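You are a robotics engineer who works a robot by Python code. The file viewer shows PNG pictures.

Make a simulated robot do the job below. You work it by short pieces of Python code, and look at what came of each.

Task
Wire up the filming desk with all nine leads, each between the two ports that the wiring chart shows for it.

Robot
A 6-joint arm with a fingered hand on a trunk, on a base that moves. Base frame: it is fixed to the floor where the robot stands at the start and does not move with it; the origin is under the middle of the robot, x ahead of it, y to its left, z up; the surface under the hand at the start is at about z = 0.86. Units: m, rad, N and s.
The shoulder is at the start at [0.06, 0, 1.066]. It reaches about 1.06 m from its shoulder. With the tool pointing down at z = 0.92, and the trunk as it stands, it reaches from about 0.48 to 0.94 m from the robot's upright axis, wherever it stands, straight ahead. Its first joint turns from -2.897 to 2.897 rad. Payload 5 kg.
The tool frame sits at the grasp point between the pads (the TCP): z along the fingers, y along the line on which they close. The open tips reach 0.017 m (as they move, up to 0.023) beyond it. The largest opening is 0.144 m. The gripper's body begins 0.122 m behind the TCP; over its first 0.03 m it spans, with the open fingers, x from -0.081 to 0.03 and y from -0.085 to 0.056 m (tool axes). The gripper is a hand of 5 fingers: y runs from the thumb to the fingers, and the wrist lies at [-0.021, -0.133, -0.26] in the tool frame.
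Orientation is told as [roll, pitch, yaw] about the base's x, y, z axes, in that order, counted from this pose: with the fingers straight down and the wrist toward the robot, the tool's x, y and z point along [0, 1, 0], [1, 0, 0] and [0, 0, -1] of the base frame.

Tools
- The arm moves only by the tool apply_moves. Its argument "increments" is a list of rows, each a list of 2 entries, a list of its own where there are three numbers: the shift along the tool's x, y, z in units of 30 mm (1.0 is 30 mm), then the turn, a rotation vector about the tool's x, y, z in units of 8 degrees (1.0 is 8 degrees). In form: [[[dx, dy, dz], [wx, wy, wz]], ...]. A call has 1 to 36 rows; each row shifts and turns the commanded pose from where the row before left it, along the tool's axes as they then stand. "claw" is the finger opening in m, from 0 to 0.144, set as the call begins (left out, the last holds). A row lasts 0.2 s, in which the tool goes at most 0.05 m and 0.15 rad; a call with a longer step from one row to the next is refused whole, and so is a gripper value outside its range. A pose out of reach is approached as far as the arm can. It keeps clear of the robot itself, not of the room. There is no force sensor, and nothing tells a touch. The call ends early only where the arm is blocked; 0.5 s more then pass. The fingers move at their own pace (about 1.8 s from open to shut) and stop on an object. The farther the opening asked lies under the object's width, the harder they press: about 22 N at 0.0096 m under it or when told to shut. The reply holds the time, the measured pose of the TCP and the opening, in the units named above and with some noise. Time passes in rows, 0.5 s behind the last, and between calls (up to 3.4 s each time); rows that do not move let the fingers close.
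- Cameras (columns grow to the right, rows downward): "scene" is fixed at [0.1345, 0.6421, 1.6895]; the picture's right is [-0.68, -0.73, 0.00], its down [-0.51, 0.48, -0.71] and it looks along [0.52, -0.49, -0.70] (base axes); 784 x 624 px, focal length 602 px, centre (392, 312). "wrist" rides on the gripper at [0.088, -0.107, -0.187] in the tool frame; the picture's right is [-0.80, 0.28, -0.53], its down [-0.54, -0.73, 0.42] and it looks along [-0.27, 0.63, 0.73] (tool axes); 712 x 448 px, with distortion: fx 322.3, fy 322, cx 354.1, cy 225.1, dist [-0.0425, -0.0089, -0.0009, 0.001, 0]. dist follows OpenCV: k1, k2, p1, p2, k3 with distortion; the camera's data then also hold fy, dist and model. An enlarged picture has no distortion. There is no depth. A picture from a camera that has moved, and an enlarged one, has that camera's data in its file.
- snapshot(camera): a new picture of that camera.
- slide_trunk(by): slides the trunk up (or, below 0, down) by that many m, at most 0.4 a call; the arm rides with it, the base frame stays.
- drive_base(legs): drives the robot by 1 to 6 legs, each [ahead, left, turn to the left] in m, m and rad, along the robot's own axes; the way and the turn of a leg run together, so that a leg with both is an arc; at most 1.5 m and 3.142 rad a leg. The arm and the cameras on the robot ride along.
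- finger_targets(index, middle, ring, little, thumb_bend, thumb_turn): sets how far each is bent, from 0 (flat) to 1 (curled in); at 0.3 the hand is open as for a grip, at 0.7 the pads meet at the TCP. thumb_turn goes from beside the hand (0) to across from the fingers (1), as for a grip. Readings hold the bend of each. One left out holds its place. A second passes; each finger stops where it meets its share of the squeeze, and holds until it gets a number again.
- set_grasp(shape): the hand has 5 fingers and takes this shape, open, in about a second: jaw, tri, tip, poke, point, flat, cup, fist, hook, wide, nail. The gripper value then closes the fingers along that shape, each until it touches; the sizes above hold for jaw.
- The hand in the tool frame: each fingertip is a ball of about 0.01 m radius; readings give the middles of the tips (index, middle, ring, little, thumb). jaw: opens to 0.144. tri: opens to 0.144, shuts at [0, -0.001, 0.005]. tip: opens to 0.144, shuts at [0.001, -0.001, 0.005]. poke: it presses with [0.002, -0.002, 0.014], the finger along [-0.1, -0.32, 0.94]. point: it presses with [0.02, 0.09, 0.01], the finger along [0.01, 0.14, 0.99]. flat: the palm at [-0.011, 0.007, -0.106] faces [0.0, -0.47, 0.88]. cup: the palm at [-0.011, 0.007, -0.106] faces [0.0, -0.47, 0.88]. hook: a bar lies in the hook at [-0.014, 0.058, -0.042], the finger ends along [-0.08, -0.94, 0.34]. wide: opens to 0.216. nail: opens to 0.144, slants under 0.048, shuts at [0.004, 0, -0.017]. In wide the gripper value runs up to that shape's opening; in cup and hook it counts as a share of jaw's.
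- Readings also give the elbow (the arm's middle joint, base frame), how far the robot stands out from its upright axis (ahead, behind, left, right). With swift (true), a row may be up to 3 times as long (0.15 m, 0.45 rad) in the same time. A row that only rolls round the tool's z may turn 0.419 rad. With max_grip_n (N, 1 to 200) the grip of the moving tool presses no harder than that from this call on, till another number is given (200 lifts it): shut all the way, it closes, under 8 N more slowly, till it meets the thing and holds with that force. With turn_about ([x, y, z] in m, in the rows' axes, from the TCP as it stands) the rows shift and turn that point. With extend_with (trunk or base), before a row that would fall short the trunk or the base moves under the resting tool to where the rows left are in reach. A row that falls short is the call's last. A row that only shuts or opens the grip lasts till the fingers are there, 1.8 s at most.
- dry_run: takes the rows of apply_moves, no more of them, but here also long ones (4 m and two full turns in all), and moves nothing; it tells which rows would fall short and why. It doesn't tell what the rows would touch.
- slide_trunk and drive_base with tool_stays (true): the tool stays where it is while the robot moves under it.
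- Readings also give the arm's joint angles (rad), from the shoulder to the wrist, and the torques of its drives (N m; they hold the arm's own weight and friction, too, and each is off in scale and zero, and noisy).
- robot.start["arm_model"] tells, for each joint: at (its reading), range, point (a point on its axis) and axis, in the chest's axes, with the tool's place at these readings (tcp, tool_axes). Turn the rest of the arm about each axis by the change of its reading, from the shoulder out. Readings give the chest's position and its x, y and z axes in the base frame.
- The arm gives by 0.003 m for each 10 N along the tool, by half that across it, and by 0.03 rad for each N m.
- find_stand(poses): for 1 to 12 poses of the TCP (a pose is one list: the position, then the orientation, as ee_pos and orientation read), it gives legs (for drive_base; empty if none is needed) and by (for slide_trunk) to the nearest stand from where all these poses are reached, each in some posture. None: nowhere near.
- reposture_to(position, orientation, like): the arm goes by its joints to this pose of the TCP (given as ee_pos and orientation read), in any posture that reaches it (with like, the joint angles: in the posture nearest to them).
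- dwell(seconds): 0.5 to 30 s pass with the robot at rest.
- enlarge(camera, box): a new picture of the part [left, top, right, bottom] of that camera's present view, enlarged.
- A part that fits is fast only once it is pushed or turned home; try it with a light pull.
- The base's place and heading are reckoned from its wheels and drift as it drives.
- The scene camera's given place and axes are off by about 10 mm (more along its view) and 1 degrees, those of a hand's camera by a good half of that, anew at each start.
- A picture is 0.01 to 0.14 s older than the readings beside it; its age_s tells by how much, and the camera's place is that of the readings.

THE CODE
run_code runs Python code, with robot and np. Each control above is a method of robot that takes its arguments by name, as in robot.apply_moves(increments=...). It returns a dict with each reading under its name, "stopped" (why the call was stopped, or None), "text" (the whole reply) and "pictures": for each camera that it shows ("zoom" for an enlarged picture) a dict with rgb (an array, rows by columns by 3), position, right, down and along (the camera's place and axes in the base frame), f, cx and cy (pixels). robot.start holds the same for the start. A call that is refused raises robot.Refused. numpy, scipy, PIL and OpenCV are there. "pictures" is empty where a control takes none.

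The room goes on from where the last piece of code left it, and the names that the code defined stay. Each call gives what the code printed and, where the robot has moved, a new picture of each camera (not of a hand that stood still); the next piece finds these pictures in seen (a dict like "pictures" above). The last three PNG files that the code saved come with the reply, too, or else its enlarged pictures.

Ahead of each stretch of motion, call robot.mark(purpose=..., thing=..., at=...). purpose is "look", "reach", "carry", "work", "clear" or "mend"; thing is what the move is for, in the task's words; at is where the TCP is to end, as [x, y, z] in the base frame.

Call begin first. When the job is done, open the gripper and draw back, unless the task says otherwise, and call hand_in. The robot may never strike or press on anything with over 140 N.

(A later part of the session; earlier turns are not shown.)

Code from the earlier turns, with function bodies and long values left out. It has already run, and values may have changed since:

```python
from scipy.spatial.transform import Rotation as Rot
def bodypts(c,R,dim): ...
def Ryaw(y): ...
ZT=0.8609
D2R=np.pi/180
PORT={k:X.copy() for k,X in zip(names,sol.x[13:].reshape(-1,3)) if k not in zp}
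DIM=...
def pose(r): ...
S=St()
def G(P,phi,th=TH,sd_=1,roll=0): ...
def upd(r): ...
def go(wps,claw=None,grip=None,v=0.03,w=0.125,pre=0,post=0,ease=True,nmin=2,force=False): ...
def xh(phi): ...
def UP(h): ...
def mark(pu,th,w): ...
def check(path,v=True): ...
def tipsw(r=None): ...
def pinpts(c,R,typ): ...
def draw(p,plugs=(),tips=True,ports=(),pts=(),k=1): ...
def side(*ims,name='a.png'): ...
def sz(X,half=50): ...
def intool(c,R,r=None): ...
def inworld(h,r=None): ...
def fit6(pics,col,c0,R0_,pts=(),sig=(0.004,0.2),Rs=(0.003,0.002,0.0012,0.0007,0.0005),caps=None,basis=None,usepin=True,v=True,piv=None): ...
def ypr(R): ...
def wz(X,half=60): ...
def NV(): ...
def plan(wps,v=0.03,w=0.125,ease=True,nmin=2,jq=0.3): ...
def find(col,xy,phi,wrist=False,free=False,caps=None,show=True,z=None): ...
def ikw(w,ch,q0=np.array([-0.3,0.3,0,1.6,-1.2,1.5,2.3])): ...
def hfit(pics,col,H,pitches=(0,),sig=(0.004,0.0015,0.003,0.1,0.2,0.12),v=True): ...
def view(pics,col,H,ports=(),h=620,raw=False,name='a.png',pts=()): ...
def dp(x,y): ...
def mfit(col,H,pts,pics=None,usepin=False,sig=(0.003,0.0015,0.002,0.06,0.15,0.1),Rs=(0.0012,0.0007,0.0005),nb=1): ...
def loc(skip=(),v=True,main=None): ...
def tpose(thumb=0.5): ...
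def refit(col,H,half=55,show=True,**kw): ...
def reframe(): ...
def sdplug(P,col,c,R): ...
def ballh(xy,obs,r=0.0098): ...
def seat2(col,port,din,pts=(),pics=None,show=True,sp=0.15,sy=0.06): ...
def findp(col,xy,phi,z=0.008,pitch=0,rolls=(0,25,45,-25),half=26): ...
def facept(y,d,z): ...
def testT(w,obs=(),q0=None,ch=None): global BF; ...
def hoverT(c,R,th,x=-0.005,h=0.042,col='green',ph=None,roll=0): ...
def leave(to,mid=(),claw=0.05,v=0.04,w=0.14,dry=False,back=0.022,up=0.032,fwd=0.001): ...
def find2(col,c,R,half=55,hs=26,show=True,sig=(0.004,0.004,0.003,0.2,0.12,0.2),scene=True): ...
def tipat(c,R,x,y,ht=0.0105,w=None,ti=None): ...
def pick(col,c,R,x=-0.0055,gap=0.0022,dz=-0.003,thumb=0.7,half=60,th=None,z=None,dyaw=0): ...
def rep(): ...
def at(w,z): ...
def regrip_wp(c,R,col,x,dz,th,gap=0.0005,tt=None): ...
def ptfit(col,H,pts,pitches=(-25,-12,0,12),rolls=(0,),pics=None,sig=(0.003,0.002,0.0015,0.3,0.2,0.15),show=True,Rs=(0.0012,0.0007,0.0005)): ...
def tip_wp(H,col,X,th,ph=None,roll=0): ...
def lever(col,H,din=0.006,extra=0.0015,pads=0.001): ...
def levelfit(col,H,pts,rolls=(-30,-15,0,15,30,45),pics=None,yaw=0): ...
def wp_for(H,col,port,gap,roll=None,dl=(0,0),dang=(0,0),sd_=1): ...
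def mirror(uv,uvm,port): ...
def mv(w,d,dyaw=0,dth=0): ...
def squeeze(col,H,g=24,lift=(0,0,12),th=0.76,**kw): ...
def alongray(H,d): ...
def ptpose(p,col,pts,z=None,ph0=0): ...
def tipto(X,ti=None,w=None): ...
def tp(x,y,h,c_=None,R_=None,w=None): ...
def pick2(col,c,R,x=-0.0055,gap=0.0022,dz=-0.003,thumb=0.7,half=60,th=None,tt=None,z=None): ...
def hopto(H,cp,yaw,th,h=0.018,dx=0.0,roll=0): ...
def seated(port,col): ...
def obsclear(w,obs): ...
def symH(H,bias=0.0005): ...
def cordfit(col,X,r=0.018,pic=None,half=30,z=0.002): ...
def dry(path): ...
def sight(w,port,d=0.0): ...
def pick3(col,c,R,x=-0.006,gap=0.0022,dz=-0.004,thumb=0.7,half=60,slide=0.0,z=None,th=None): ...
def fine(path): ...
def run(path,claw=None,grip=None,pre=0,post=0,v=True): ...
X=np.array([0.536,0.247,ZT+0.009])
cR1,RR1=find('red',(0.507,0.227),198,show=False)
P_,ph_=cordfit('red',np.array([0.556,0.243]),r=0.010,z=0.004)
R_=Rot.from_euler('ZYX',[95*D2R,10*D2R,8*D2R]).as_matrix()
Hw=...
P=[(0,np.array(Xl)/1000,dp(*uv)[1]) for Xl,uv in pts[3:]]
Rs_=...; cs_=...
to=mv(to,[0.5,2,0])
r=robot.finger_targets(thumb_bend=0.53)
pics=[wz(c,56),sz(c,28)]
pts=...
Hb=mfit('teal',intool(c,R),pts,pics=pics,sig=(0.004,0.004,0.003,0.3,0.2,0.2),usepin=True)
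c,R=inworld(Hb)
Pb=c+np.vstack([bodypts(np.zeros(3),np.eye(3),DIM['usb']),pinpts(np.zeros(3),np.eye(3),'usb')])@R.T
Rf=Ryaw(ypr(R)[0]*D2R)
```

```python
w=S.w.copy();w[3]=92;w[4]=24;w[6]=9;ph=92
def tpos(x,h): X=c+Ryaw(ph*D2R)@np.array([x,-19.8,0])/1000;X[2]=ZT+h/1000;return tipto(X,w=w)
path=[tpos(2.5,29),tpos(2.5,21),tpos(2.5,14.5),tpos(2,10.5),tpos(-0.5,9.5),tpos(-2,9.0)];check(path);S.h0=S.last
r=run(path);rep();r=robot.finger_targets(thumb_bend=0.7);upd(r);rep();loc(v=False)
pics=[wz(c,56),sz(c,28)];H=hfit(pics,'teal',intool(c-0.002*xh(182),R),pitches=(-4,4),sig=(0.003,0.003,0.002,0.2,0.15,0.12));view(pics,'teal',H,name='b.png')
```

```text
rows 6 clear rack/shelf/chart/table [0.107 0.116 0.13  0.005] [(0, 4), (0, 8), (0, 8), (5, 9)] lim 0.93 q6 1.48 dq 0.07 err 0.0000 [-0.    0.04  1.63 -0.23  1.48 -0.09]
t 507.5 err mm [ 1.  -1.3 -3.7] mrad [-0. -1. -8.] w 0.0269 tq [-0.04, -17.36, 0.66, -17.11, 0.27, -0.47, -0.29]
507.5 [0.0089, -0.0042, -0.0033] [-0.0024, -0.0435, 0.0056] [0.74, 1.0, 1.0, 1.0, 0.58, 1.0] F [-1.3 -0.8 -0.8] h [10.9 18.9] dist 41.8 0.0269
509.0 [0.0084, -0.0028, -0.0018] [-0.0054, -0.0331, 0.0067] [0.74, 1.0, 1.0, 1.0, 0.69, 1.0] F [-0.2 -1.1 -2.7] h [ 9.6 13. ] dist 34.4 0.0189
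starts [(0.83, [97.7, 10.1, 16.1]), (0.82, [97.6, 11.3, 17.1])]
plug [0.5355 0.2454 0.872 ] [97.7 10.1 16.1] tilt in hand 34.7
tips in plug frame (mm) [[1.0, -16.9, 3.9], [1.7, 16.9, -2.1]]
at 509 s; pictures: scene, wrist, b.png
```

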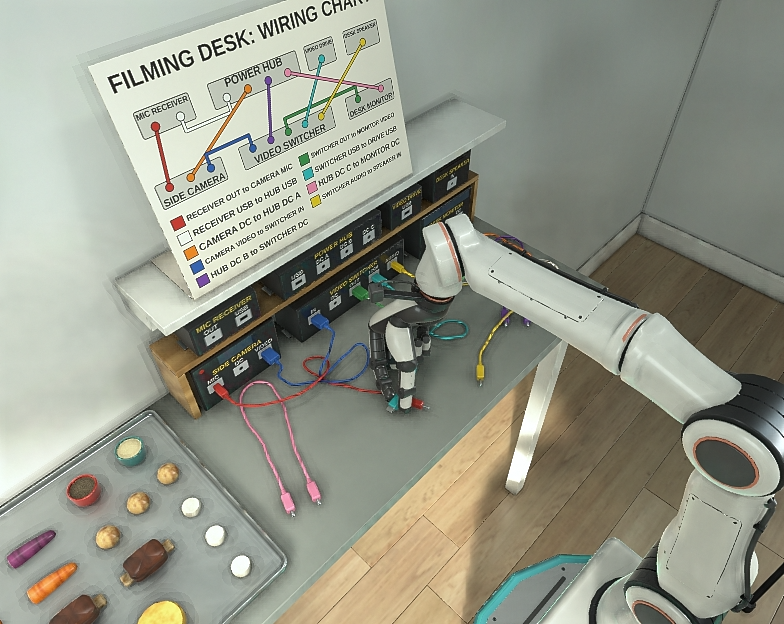

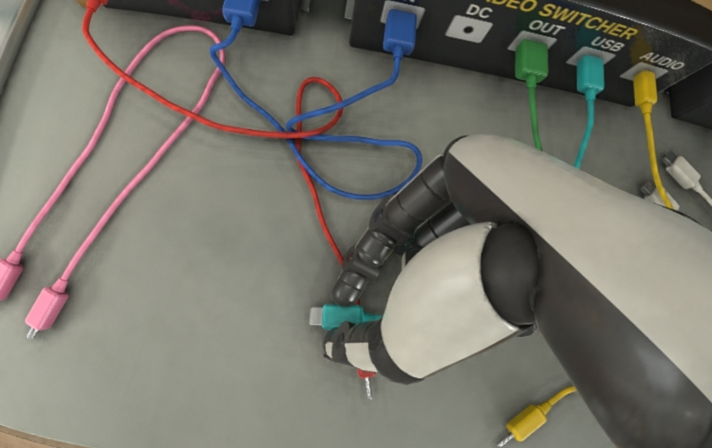

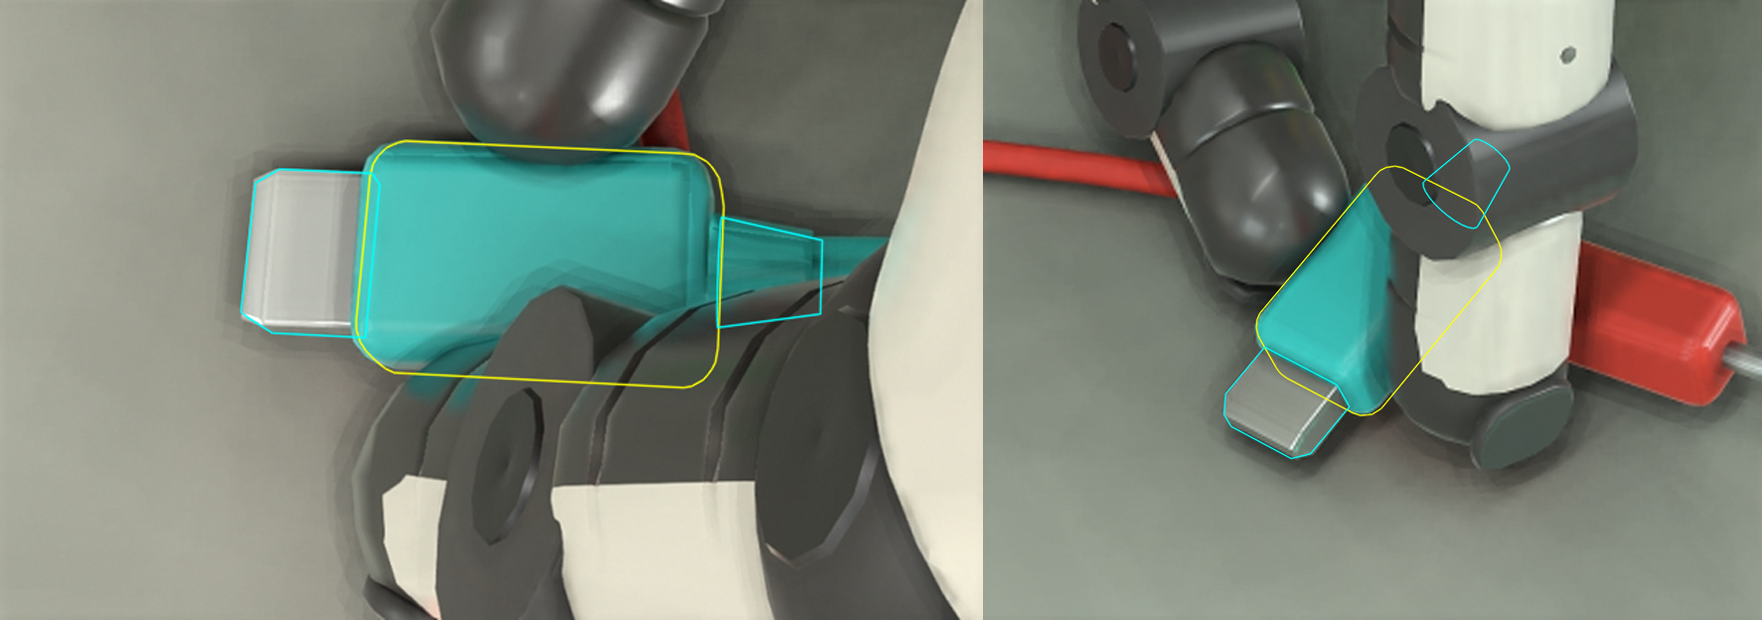

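```python
reframe();cR1,RR1=find('red',cR1[:2],200,show=False);yw=(ypr(RR1)[0]+360)%360-180
w=hopto(H,cR1,yw+8,42,h=0.018,dx=0.0);print(S.w,w);mark('work',S.thing,w)
wc=w.copy();wc[:2]+=np.array([0.002,0.001]);w0=S.w.copy()
path=[mv(w0,[0,0,6])]+plan([at(w0*0.97+wc*0.03,0.03),at(w0*0.5+wc*0.5,0.04),at(w0*0.05+wc*0.95,0.037),at(wc,0.033)],v=0.03,w=0.14,ease=False);check(path);dry(path)
r=run(path);rep();reframe();H=refit('teal',H,pitches=(-8,0,8),show=False);cR1,RR1=find('red',cR1[:2],197,show=False);c,R=inworld(H)
pics=[wz(c,60),sz(c-UP(0.01),34)];side(*[draw(p,[('teal',c,R),('red',cR1,RR1)],tips=False) for p in pics]);print(((tipsw()[[0,4]]-cR1)@RR1*1000).round(1))
```

```text
red [0.5149 0.2247 0.8675] [-159.5   -0.     0. ] d 0.236
[ 0.5359  0.2474  0.8755 95.859  25.6708  1.      5.7729] [ 0.5149  0.2247  0.8792 26.1361 42.      1.      0.    ]
rows 11 clear rack/shelf/chart/table [0.107 0.122 0.135 0.011] [(0, 4), (0, 8), (0, 19), (0, 9)] lim 0.41 q6 1.09 dq 0.25 err 0.0000 [-0.16 -0.47  2.15 -0.54  1.09  1.59]
would fall short: row 11 (row 11: the arm would meet the robot's body; short by 0.005 m and 0.105 rad; the last pose is in reach with the trunk moved by 0.1 m; with extend_with the robot looks for a place from which the rows are in reach)
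fingertips at the last pose, as now bent (base frame): [[0.524, 0.209, 0.891], [0.467, 0.176, 0.94], [0.444, 0.175, 0.935], [0.428, 0.174, 0.931], [0.51, 0.24, 0
t 511.8 err mm [ 5.   0.4 -0.6] mrad [-10.  28.  95.] w 0.0191 tq [-1.1, -8.29, 0.62, -19.02, -0.84, -1.51, -0.27]
t: 511.8
ee_pos: [0.5239, 0.2095, 0.8866]
orientation: [0.604, 0.46, -1.211]
gripper_width: 0.0191
shape: fingers
bend: [0.73, 1.0, 1.0, 1.0, 0.7, 1.0]
fingertips: [[0.0082, -0.0002, -0.001], [-0.0137, -0.0101, -0.0819], [-0.0354, -0.0123, -0.089], [-0.0509, -0.0136, -0.0951], [-0.0054, -0.0315, 0.0074]]
joint angles: [-0.108, -0.438, 0.0, 2.115, -0.456, 1.1, 1.405]
joint torques: [-1.1, -8.29, 0.62, -19.02, -0.84, -1.51, -0.27]
elbow: [-0.0551, 0.1362, 1.1364]
out of reach, approached as far as the arm can: row 11 (row 11: the arm would meet the robot's body; short by 0.005 m and 0.105 rad)
joints allow a turn about the tool's z of: [3.142, 0.0]
trunk travel left (down, up): [-0.205, 0.385]
robot x, y, heading: [-0.0017, 0.1458, -0.003]
stands out: [0.546, 0.319, 0.319, 0.319]
chest position: [0.0011, 0.1476, 0.7962]
chest axes: [[1.0, -0.0022, -0.0002], [0.0022, 1.0, -0.0004], [0.0002, 0.0004, 1.0]]
Traceback (most recent call last):
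  File "code337", line 5, in <module>
    r=run(path);rep();reframe();H=refit('teal',H,pitches=(-8,0,8),show=False);cR1,RR1=find('red',cR1[:2],197,show=False);c,R=inworld(H)
  File "code323", line 8, in run
    def run(path,claw=None,grip=None,pre=0,post=0,v=True): return _run0(fine(list(path)),claw,grip,pre,post,v)
                                                                  ~~~~~^^^^^^^^^^^^^^^^^^^^^^^^^^^^^^^^^^^^^^^
  File "code42", line 30, in run
    print(r['text']);resync();raise RuntimeError('move fell short')
                              ^^^^^^^^^^^^^^^^^^^^^^^^^^^^^^^^^^^^^
RuntimeError: move fell short
at 512 s; pictures: scene, wrist, 1585_zoom.png
```

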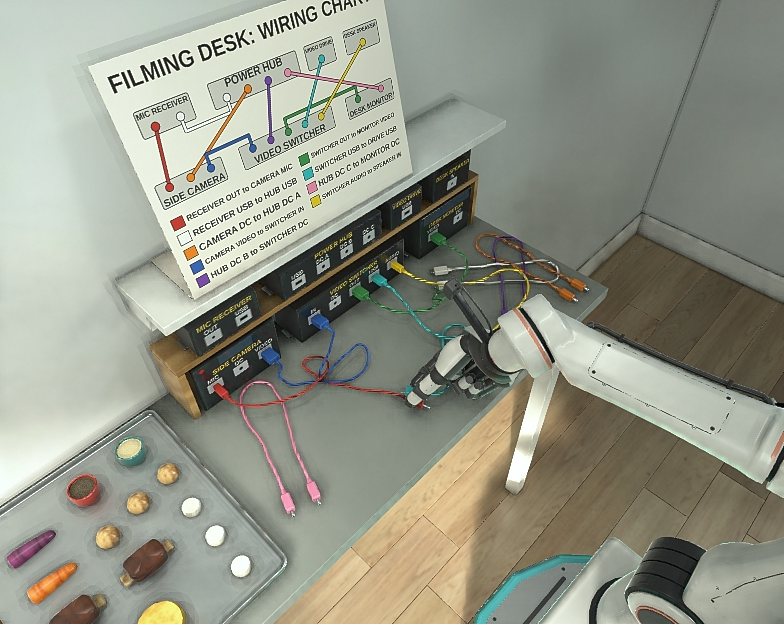

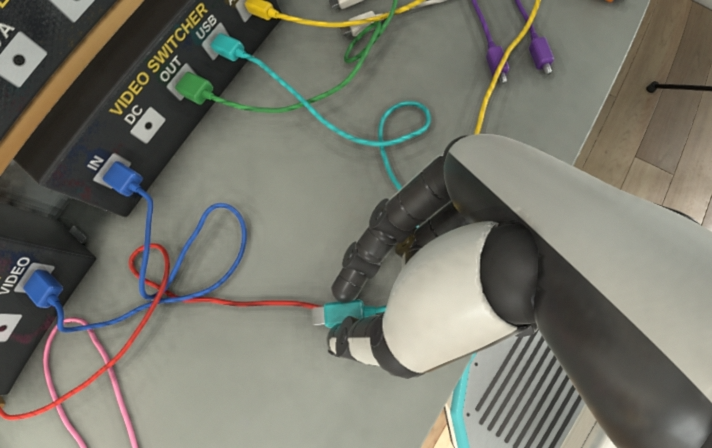

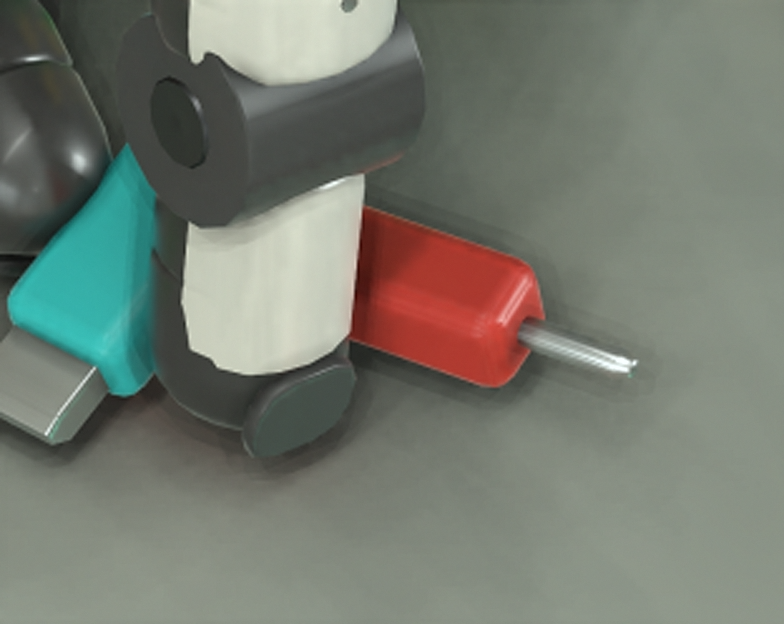

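```python
reframe();H=refit('teal',H,pitches=(-8,0,8),show=False);cR1,RR1=find('red',cR1[:2],197,show=False);c,R=inworld(H)
pics=[wz(c,60),sz(c-UP(0.01),34)];side(*[draw(p,[('teal',c,R),('red',cR1,RR1)],tips=False) for p in pics]);print(((tipsw()[[0,4]]-cR1)@RR1*1000).round(1),S.w)
for yw,th in((30,40),(30,38),(24,38),(20,40)):
    w=hopto(H,cR1,yw,th,h=0.019,dx=0.003);print(w[3:5]);check([w]*3);dry([w])
```

```text
starts [(0.61, [39.5, -2.8, 7.0]), (0.66, [39.5, 0.9, 8.1]), (0.64, [39.4, 3.2, 10.4])]
plug [0.5199 0.2228 0.8925] [39.5  0.9  8.1] tilt in hand 41.2
tips in plug frame (mm) [[-0.3, -16.9, 1.5], [4.8, 17.7, -2.6]]
red [0.5158 0.2227 0.8675] [-159.5   -0.     0. ] d 0.235
[[ -9.1  17.5  24.1]
 [ -2.7 -17.1  24.9]] [ 0.5214  0.2246  0.892  31.1478 40.0776  1.      1.2707]
[21.8503 40.    ]
rows 3 clear rack/shelf/chart/table [0.215 0.215 0.22  0.003] [(0, 0), (0, 18), (0, 18), (0, 11)] lim 0.41 q6 1.14 dq 0.33 err 0.0000 [-0.22 -0.44  2.15 -0.65  1.14  1.73]
would fall short: row 1 (row 1: the arm would meet the robot's body; short by 0.012 m and 0.157 rad; the last pose is in reach with the trunk moved by 0.05 m; with extend_with the robot looks for a place from which the rows are in reach)
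fingertips at the last pose, as now bent (base frame): [[0.523, 0.208, 0.881], [0.464, 0.182, 0.934], [0.441, 0.182, 0.929], [0.424, 0.183, 0.926], [0.51, 0.239, 
[22.094 38.   ]
rows 3 clear rack/shelf/chart/table [0.215 0.207 0.212 0.005] [(0, 0), (0, 18), (0, 18), (0, 11)] lim 0.44 q6 1.19 dq 0.29 err 0.0000 [-0.22 -0.42  2.12 -0.66  1.19  1.7 ]
would fall short: row 1 (row 1: the arm would meet the robot's body; short by 0.01 m and 0.14 rad; another posture of the arm reaches the last pose; with extend_with the robot looks for a place from which the rows are in reach)
fingertips at the last pose, as now bent (base frame): [[0.523, 0.208, 0.881], [0.466, 0.182, 0.936], [0.443, 0.182, 0.932], [0.426, 0.183, 0.929], [0.51, 0.239, 0.88]]
[16.094 38.   ]
rows 3 clear rack/shelf/chart/table [0.216 0.207 0.213 0.005] [(0, 0), (0, 18), (0, 18), (0, 11)] lim 0.45 q6 1.25 dq 0.44 err 0.0000 [-0.27 -0.41  2.12 -0.75  1.25  1.85]
would fall short: row 1 (row 1: the arm would meet the robot's body; short by 0.012 m and 0.244 rad; another posture of the arm reaches the last pose; with extend_with the robot looks for a place from which the rows are in reach)
fingertips at the last pose, as now bent (base frame): [[0.522, 0.207, 0.881], [0.462, 0.188, 0.936], [0.439, 0.19, 0.932], [0.422, 0.192, 0.929], [0.512, 0.24, 0.88]]
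[11.8503 40.    ]
rows 3 clear rack/shelf/chart/table [0.217 0.216 0.22  0.003] [(0, 0), (0, 18), (0, 18), (0, 11)] lim 0.43 q6 1.26 dq 0.58 err 0.0000 [-0.31 -0.42  2.14 -0.8   1.26  1.98]
would fall short: row 1 (row 1: the arm would meet the robot's body; short by 0.013 m and 0.332 rad; another posture of the arm reaches the last pose; with extend_with the robot looks for a place from which the rows are in reach)
fingertips at the last pose, as now bent (base frame): [[0.521, 0.207, 0.881], [0.457, 0.191, 0.934], [0.435, 0.195, 0.929], [0.418, 0.199, 0.926], [0.513, 0.24, 0.88]]
at 512 s; pictures: scene, wrist, a.png
```

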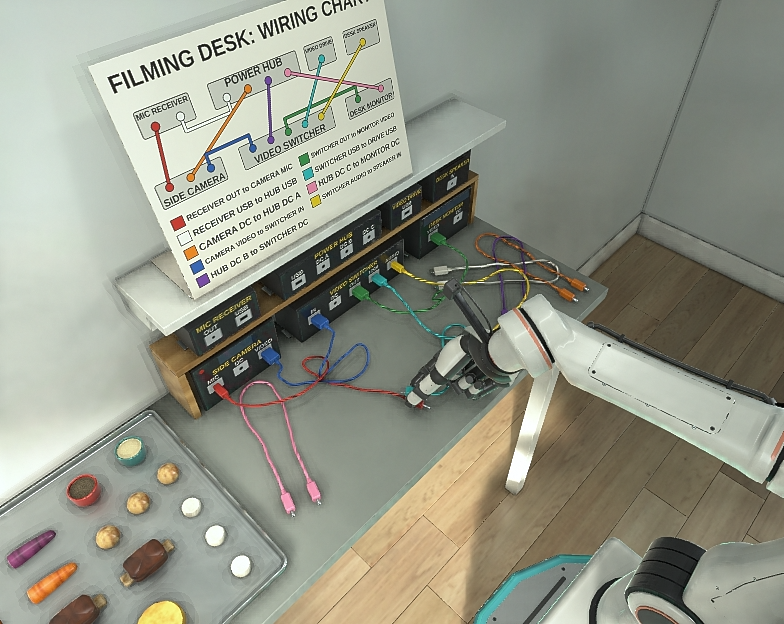

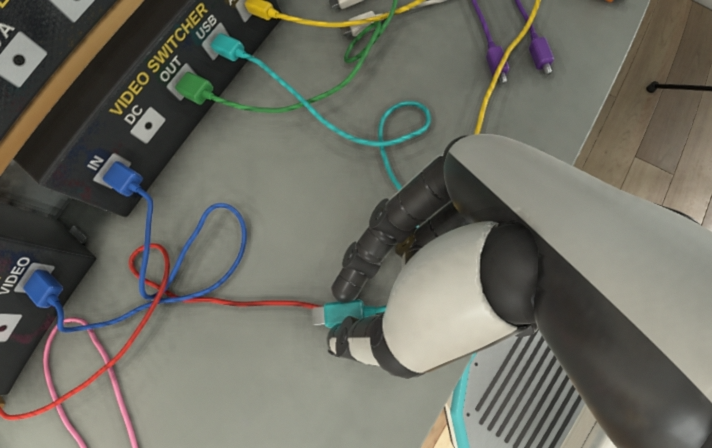

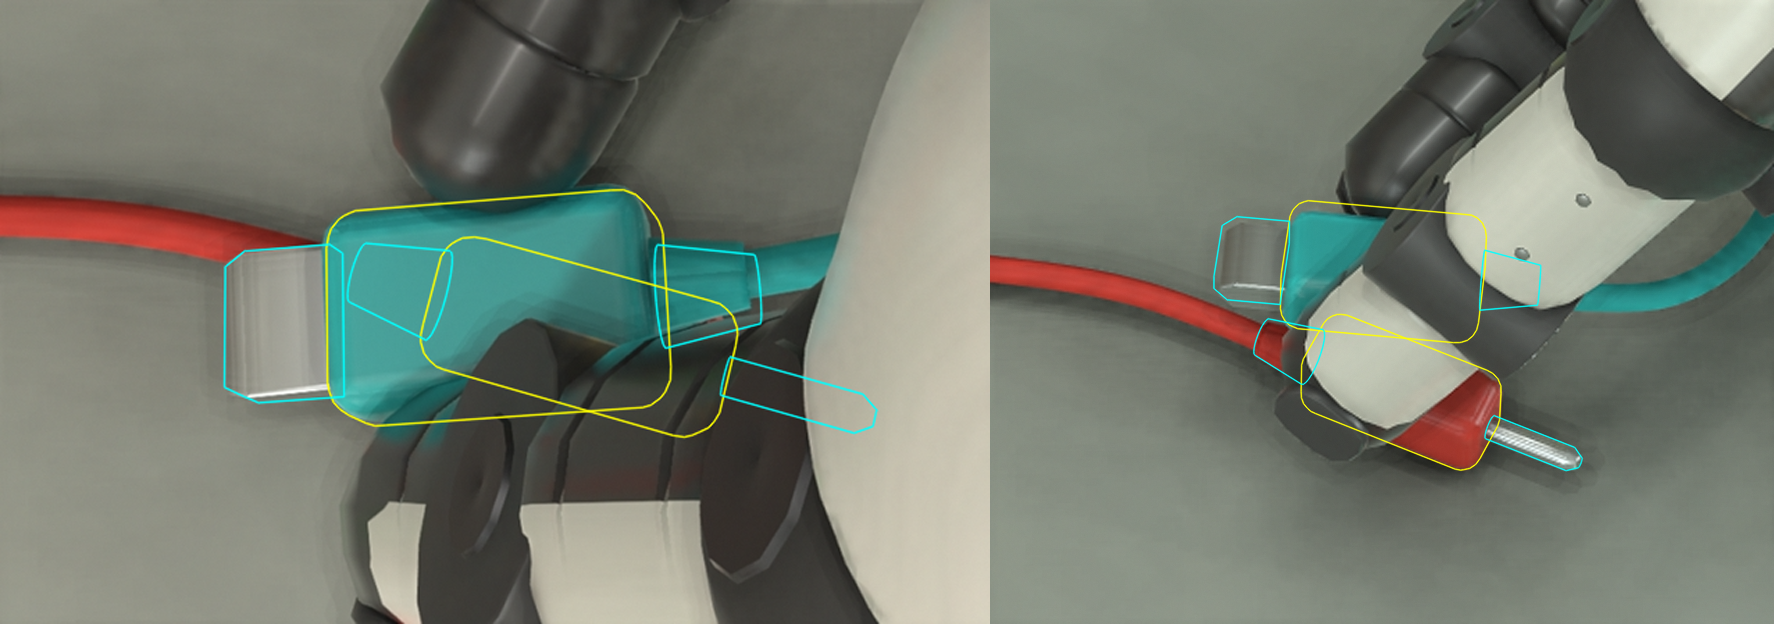

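```python
mark('carry',S.thing,mv(S.w,[30,-10,22]));H=squeeze('teal',H,g=24,lift=(30,-10,22),th=0.76,n=2)
```

```text
t 512.8 err mm [-2.1 -0.4  0.3] mrad [-1.  0.  0.] w 0.0174 tq [-0.32, -9.85, 0.57, -18.71, -0.79, -1.65, -0.22]
512.8 [0.0081, 0.0045, 0.0008] [-0.0037, -0.0237, 0.0068] [0.72, 1.0, 1.0, 1.0, 0.7, 1.0] F [10.4 -3.5 -6.9] h [49.2 51.3] dist 31.2 0.0174
513.7 [0.0107, 0.0125, 0.0028] [-0.0018, -0.0175, 0.0047] [0.7, 1.0, 1.0, 1.0, 0.7, 1.0] F [10.7 -3.3 -7.4] h [45.4 50.9] dist 32.6 0.018
starts [(0.65, [44.3, -4.9, 33.7]), (0.68, [43.6, 1.4, 29.3])]
plug [0.5541 0.2053 0.9097] [43.6  1.4 29.3] tilt in hand 41.9
tips in plug frame (mm) [[-1.4, -17.9, 6.5], [2.1, 12.7, -4.2]]
at 514 s; pictures: scene, wrist, a.png
```

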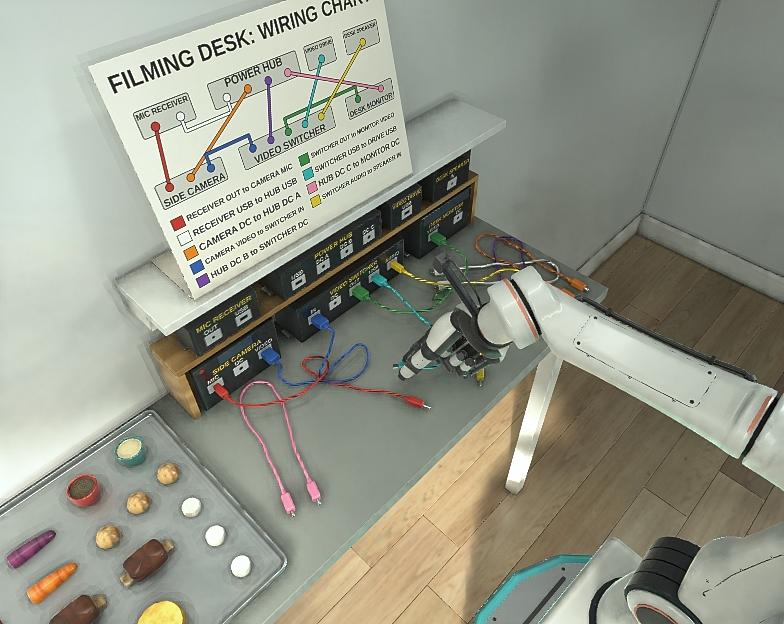

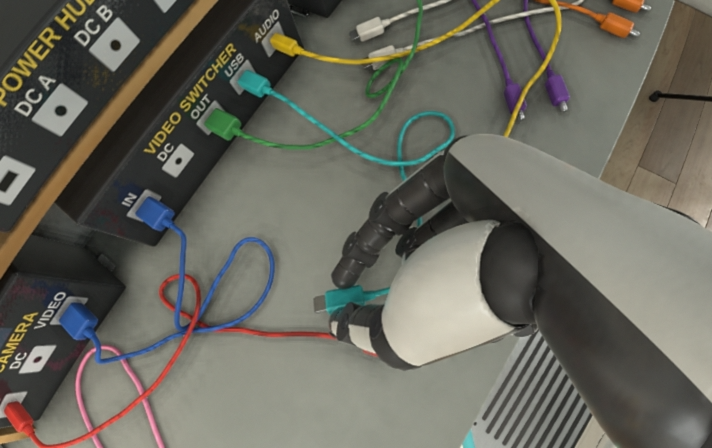

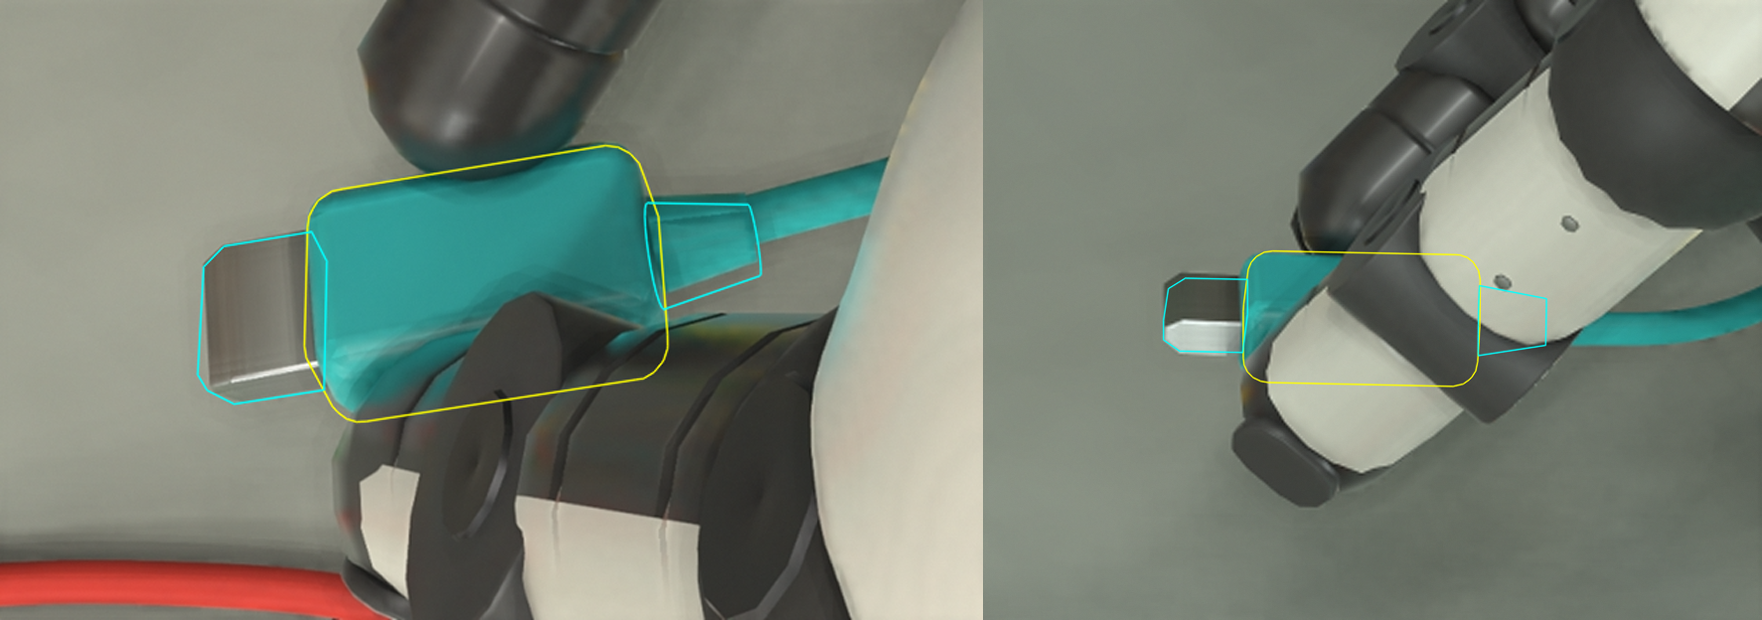

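```python
pics=S.pics;reframe()
pts=[((-22,0,0),(754,226)),((22,6,2.25),(232,381)),((22,-6,2.25),(222,247)),((22,6,2.25),(1180,321)),((22,-6,2.25),(1183,274)),((22,6,-2.25),(1180,352))]
Hw=ptfit('teal',H,pts[:3],pitches=(-6,0,6),rolls=(0,-10),pics=pics[:1],sig=(0.003,0.003,0.003,0.3,0.2,0.2),show=False)
Hb=ptfit('teal',H,pts,pitches=(-6,0,6),rolls=(0,-10),pics=pics,sig=(0.003,0.003,0.003,0.3,0.2,0.2),show=False);view(pics,'teal',Hw,name='b.png');view(pics,'teal',Hb,name='c.png');print(S.w)
for dt in(0,10,16,22):
    Hx=(Hb[0],Hb[1]@Rot.from_euler('y',dt*D2R).as_matrix());w=wp_for(Hx,'teal','drv_usb',0.0);print(dt,w[3:].round(0),sight(w,'drv_usb'));check([w]*4)
```

```text
[(0.73, np.float64(36.5), 0.6), (0.73, np.float64(36.6), 0.6), (0.73, np.float64(36.8), 0.6), (0.73, np.float64(36.9), 0.6), (0.72, np.float64(37.1), 0.6), (0.72, np.float64(37.2), 0.6)]
plug [0.555  0.2048 0.9034] [45.7 -5.5 22.4] tilt 36.5
tips in plug frame (mm) [[-2.1, -15.1, 10.0], [3.2, 16.2, 2.5]]
[(0.61, np.float64(36.9), 3.4), (0.61, np.float64(36.9), 3.4), (0.61, np.float64(37.0), 3.4), (0.61, np.float64(37.0), 3.4), (0.61, np.float64(37.1), 3.4), (0.61, np.float64(37.1), 3.4)]
plug [0.5544 0.2046 0.9073] [45.4 -5.1 23.9] tilt 36.9
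tips in plug frame (mm) [[-1.8, -16.7, 6.9], [3.3, 14.4, -1.3]]
[ 0.5584  0.2039  0.9092 37.2987 40.5448  1.      9.8261]
0 [ -7.  39.   1. -15.] (-0.028, array([-0.037,  0.111,  0.207]))
rows 4 clear rack/shelf/chart/table [0.008 0.001 0.015 0.147] [(0, 1), (0, 7), (0, 7), (0, 13)] lim 1.13 q6 1.72 dq 0.94 err 0.0000 [-0.08  0.31  1.17 -1.38  1.72  1.79]
10 [ -9.  49.   1. -13.] (-0.011, array([-0.073,  0.111,  0.201]))
rows 4 clear rack/shelf/chart/table [0.008 0.018 0.033 0.13 ] [(0, 1), (0, 7), (0, 7), (0, 13)] lim 0.91 q6 1.49 dq 0.90 err 0.0000 [-0.08  0.19  1.37 -1.34  1.49  2.09]
16 [-10.  55.   1. -12.] (0.0, array([-0.094,  0.111,  0.195]))
rows 4 clear rack/shelf/chart/table [0.008 0.027 0.043 0.12 ] [(0, 1), (0, 6), (0, 7), (0, 13)] lim 0.73 q6 1.38 dq 0.93 err 0.0000 [-0.08  0.14  1.48 -1.35  1.38  2.27]
22 [-12.  61.   1. -10.] (0.012, array([-0.114,  0.111,  0.187]))
rows 4 clear rack/shelf/chart/table [0.008 0.033 0.054 0.11 ] [(0, 1), (0, 6), (0, 7), (0, 13)] lim 0.55 q6 1.27 dq 1.11 err 0.0000 [-0.08  0.1   1.58 -1.38  1.27  2.45]
at 514 s; pictures: b.png, c.png
```

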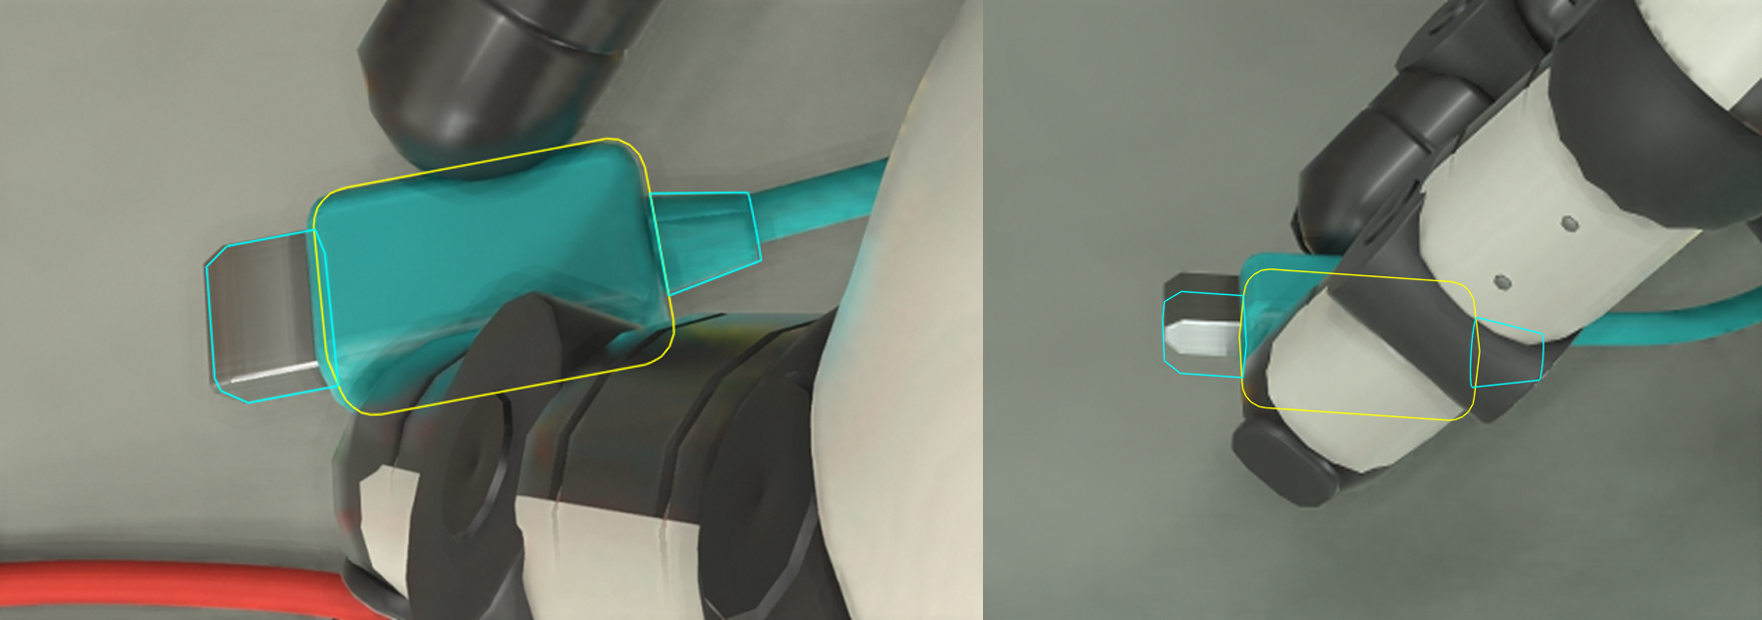

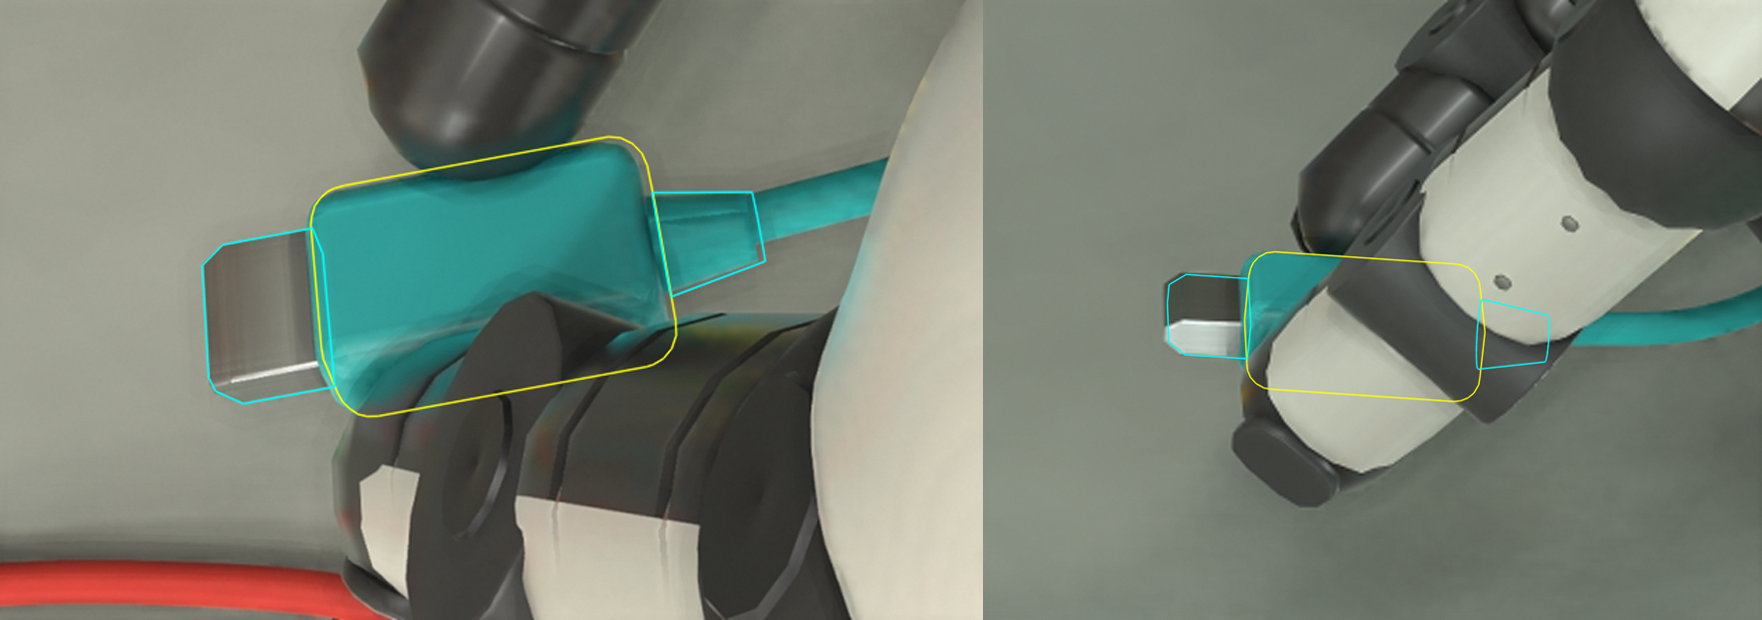

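```python
print(len(S.hist),list(S.hist[0].keys()));last=None
for h in S.hist:
    sh=h.get('shape');F=h.get('fingertips')
    if F is None: continue
    if h['t']<200 and (sh!=last or abs(h['gripper_width']-lw)>0.004):
        p,R=pose(h);T_=p+np.array(F)[[0,4]]@R.T;print(h['t'],sh,h['gripper_width'],F[0],F[4],(1000*(T_[:,2]-ZT)).round(1),'z.',R[2,2].round(2))
    last=sh;lw=h['gripper_width']
```

```text
247 ['stopped', 't', 'ee_pos', 'orientation', 'gripper_width', 'shape', 'bend', 'fingertips', 'joint angles', 'joint torques', 'elbow', "joints allow a turn about the tool's z of", 'trunk travel left (down, up)', 'robot x, y, heading', 'stands out', 'chest position', 'chest axes']
9.2 tip 0.0201 [0.0012, 0.0204, 0.0071] [-0.0002, -0.0227, 0.0041] [34.  35.9] z. -0.88
11.0 tip 0.0059 [0.0014, 0.0135, 0.0066] [0.0028, -0.0191, 0.0051] [10.6 12.9] z. -0.88
12.8 tip 0.0 [0.0024, 0.0064, 0.0068] [0.0002, -0.0097, 0.0043] [54.8 56. ] z. -0.88
13.7 nail 0.1332 [0.0001, 0.0709, 0.0068] [-0.0003, -0.0764, 0.0053] [53.1 54.7] z. -0.88
16.2 nail 0.026 [0.003, 0.0223, -0.0157] [0.003, -0.0258, -0.0165] [45.5 46.3] z. -0.88
17.1 nail 0.021 [0.0046, 0.0212, -0.015] [0.0029, -0.022, -0.0179] [52.9 54.6] z. -0.88
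18.0 tip 0.1344 [-0.0003, 0.0752, 0.0067] [0.001, -0.0773, 0.004] [31.1 34.3] z. -0.88
20.7 tip 0.0213 [0.0005, 0.018, 0.0046] [-0.0003, -0.0209, 0.0041] [33.4 33.5] z. -0.88
23.8 tip 0.0082 [0.0026, 0.0125, 0.0063] [0.0021, -0.0165, 0.0041] [12.2 14. ] z. -0.88
30.4 tip 0.0 [0.0023, 0.0058, 0.0059] [-0.0002, -0.0115, 0.0053] [58.6 58.1] z. -0.9
35.6 tip 0.0199 [0.0006, 0.0202, 0.0057] [0.0008, -0.022, 0.0054] [13.4 13.8] z. -0.79
36.9 tip 0.0056 [0.0006, 0.0134, 0.0054] [0.0025, -0.0166, 0.0043] [13.4 15.4] z. -0.79
60.5 tip 0.0224 [0.0008, 0.0207, 0.0062] [-0.0004, -0.025, 0.0043] [49.4 50.1] z. -0.8
63.5 tip 0.0099 [0.0014, 0.0139, 0.0065] [0.0017, -0.0124, 0.0034] [39.6 42.2] z. -0.79
69.8 tip 0.0221 [0.0012, 0.0227, 0.0055] [0.0001, -0.0227, 0.0046] [44.6 44.6] z. -0.79
73.7 tip 0.0282 [-0.0006, 0.0251, 0.0068] [0.0, -0.0267, 0.0043] [96.7 99.2] z. -1.0
77.2 tip 0.0101 [0.0009, 0.0186, 0.0071] [0.0001, -0.0201, 0.0045] [11.4 13.8] z. -1.0
82.3 tip 0.036 [0.0008, 0.0284, 0.005] [0.0001, -0.0264, 0.0036] [11.3 12.6] z. -1.0
85.2 tip 0.0319 [0.0006, 0.0258, 0.0054] [0.0001, -0.0264, 0.0036] [29.8 31.5] z. -1.0
88.4 tip 0.0166 [0.0015, 0.0179, 0.0066] [0.0, -0.0202, 0.0044] [11.9 14.2] z. -1.0
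90.9 tip 0.0 [0.0039, 0.0041, 0.006] [0.0, -0.0117, 0.0059] [25.4 25.4] z. -1.0
102.5 tip 0.0425 [0.0005, 0.0325, 0.0066] [0.0, -0.0344, 0.0042] [17.7 38.5] z. -0.96
103.8 fingers 0.0561 [0.0036, 0.0242, 0.004] [-0.002, -0.0473, 0.0044] [22.5 41.9] z. -0.96
105.2 fingers 0.0347 [0.0075, 0.0028, -0.0013] [-0.002, -0.0473, 0.0044] [27.3 35.7] z. -0.96
106.1 fingers 0.0303 [0.0082, -0.0034, -0.0026] [-0.002, -0.0473, 0.0044] [30.3 35.7] z. -0.96
112.5 fingers 0.0228 [0.0075, -0.0009, -0.0017] [-0.0052, -0.0365, 0.0073] [8.6 8.5] z. -0.97
175.7 fingers 0.0393 [0.0071, -0.0007, -0.0004] [-0.0094, -0.0525, 0.0027] [10.3 17.5] z. -0.69
177.6 fingers 0.0323 [0.0057, -0.0022, 0.0001] [-0.007, -0.0483, 0.0035] [32.3 39.8] z. -0.77
181.4 fingers 0.0225 [0.0068, -0.0003, -0.0018] [-0.006, -0.0355, 0.0067] [11.5 10.9] z. -0.77
193.2 fingers 0.0329 [0.0084, 0.01, 0.005] [-0.0034, -0.0375, 0.0038] [47.9 57.8] z. -0.72
195.2 fingers 0.0219 [0.0102, 0.012, 0.0062] [-0.0043, -0.0217, 0.0039] [42.5 47. ] z. -0.71
at 514 s; pictures: none, as the robot has not moved
```

```python
for dz in(0,0.08):
    ch=np.array(S.last['chest position'])+UP(dz);print('dz',dz)
    for k in('cam_dc','sw_dc','mon_dc','rec_out','hub_a','spk_in'):
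        w=G(PORT[k]-0.02*NV(),-5,55,1,-5);print(' ',k,*ikw(w,ch))
    for P,ph,th in(([0.516,0.223,ZT+0.018],25,42),([0.48,0.10,ZT+0.01],115,25),([0.49,-0.17,ZT+0.01],180,22),([0.51,0.46,ZT+0.01],163,22)):
        print(' ',P[:2],*ikw(G(P,ph,th,1,0),ch,q0=np.array([0,0.1,0,1.6,0.3,1.3,1.9-ph*D2R])))
```

```text
dz 0
  cam_dc [-0.71  0.51  1.19 -1.48  1.84  2.51] 0.0
  sw_dc [-0.39  0.2   1.62 -1.35  1.41  2.59] 0.0
  mon_dc [ 0.3   0.2   1.62 -0.98  0.78  2.24] 0.0
  rec_out [-0.75  0.63  0.75 -1.67  2.16  2.1 ] 0.0
  hub_a [-0.42  0.21  1.36 -1.38  1.63  2.31] 0.0
  spk_in [ 0.25  0.16  1.42 -0.93  1.03  2.01] 0.0
  [0.516, 0.223] [-0.41 -0.48  2.22 -0.95  1.2   2.03] 0.0
  [0.48, 0.1] [ 0.46 -0.16  1.88  0.12  1.46 -0.95] 0.0
  [0.49, -0.17] [ 0.71  0.7   0.74 -1.13  3.09 -3.17] 0.012
  [0.51, 0.46] [-0.35  0.2   1.47  0.08  1.48 -0.97] 0.0
dz 0.08
  cam_dc [-0.71  0.54  1.34 -1.43  1.69  2.72] 0.0
  sw_dc [-0.39  0.25  1.75 -1.37  1.28  2.8 ] 0.0
  mon_dc [ 0.3   0.25  1.75 -1.15  0.64  2.53] 0.0
  rec_out [-0.75  0.57  1.04 -1.54  1.95  2.41] 0.0
  hub_a [-0.42  0.21  1.56 -1.36  1.48  2.53] 0.0
  spk_in [ 0.25  0.16  1.61 -1.    0.86  2.23] 0.0
  [0.516, 0.223] [-0.41 -0.43  2.38 -0.99  1.    2.26] 0.0
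  [0.48, 0.1] [ 0.46 -0.12  2.04  0.24  1.25 -0.99] 0.0
  [0.49, -0.17] [ 0.71  0.68  0.97 -0.6   2.46 -2.69] 0.0
  [0.51, 0.46] [-0.35  0.23  1.64  0.19  1.28 -1.  ] 0.0
at 514 s; pictures: none, as the robot has not moved
```

```python
H=Hb;w=hopto(H,np.array([0.588,0.205,0]),74,32,h=0.0135,roll=-6);print(S.w,w);mark('mend',S.thing,w)
r=go([at(S.w*0.3+w*0.7,0.04),at(w,0.022),w],v=0.02,w=0.14,grip=10);rep()
r=tpose(0.53);rep();c,R=inworld(H);c[2]=ZT+0.006;view([wz(c,62),sz(c,32)],'teal',H,raw=True)
```

```text
[ 0.5584  0.2039  0.9092 37.2987 40.5448  1.      9.8261] [ 0.588   0.205   0.8747 66.5863 32.      1.     -6.    ]
rows 7 clear rack/shelf/chart/table [0.13  0.155 0.174 0.017] [(5, 3), (4, 4), (4, 4), (6, 2)] lim 0.52 q6 0.79 dq 0.13 err 0.0000 [-0.01 -0.28  2.05 -0.23  0.79  0.75]
t 515.5 err mm [-1.4 -0.2  1.3] mrad [ 2. -1. -2.] w 0.019 tq [-0.43, -12.34, 0.76, -19.1, -0.37, -1.98, -0.31]
515.5 [0.0091, 0.0155, 0.0031] [-0.0023, -0.0162, 0.0049] [0.68, 1.0, 1.0, 1.0, 0.69, 1.0] F [10.9 -3.1 -5.7] h [15.  12.5] dist 33.7 0.019
t 516.8 [0.0076, 0.0064, 0.0017] [-0.0034, -0.0381, 0.0054]
516.8 [0.0076, 0.0064, 0.0017] [-0.0034, -0.0381, 0.0054] [0.72, 1.0, 1.0, 1.0, 0.57, 1.0] F [10.8 -3.  -5.6] h [16.7 14.7] dist 46.0 0.0323
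at 517 s; pictures: scene, wrist, a.png
```

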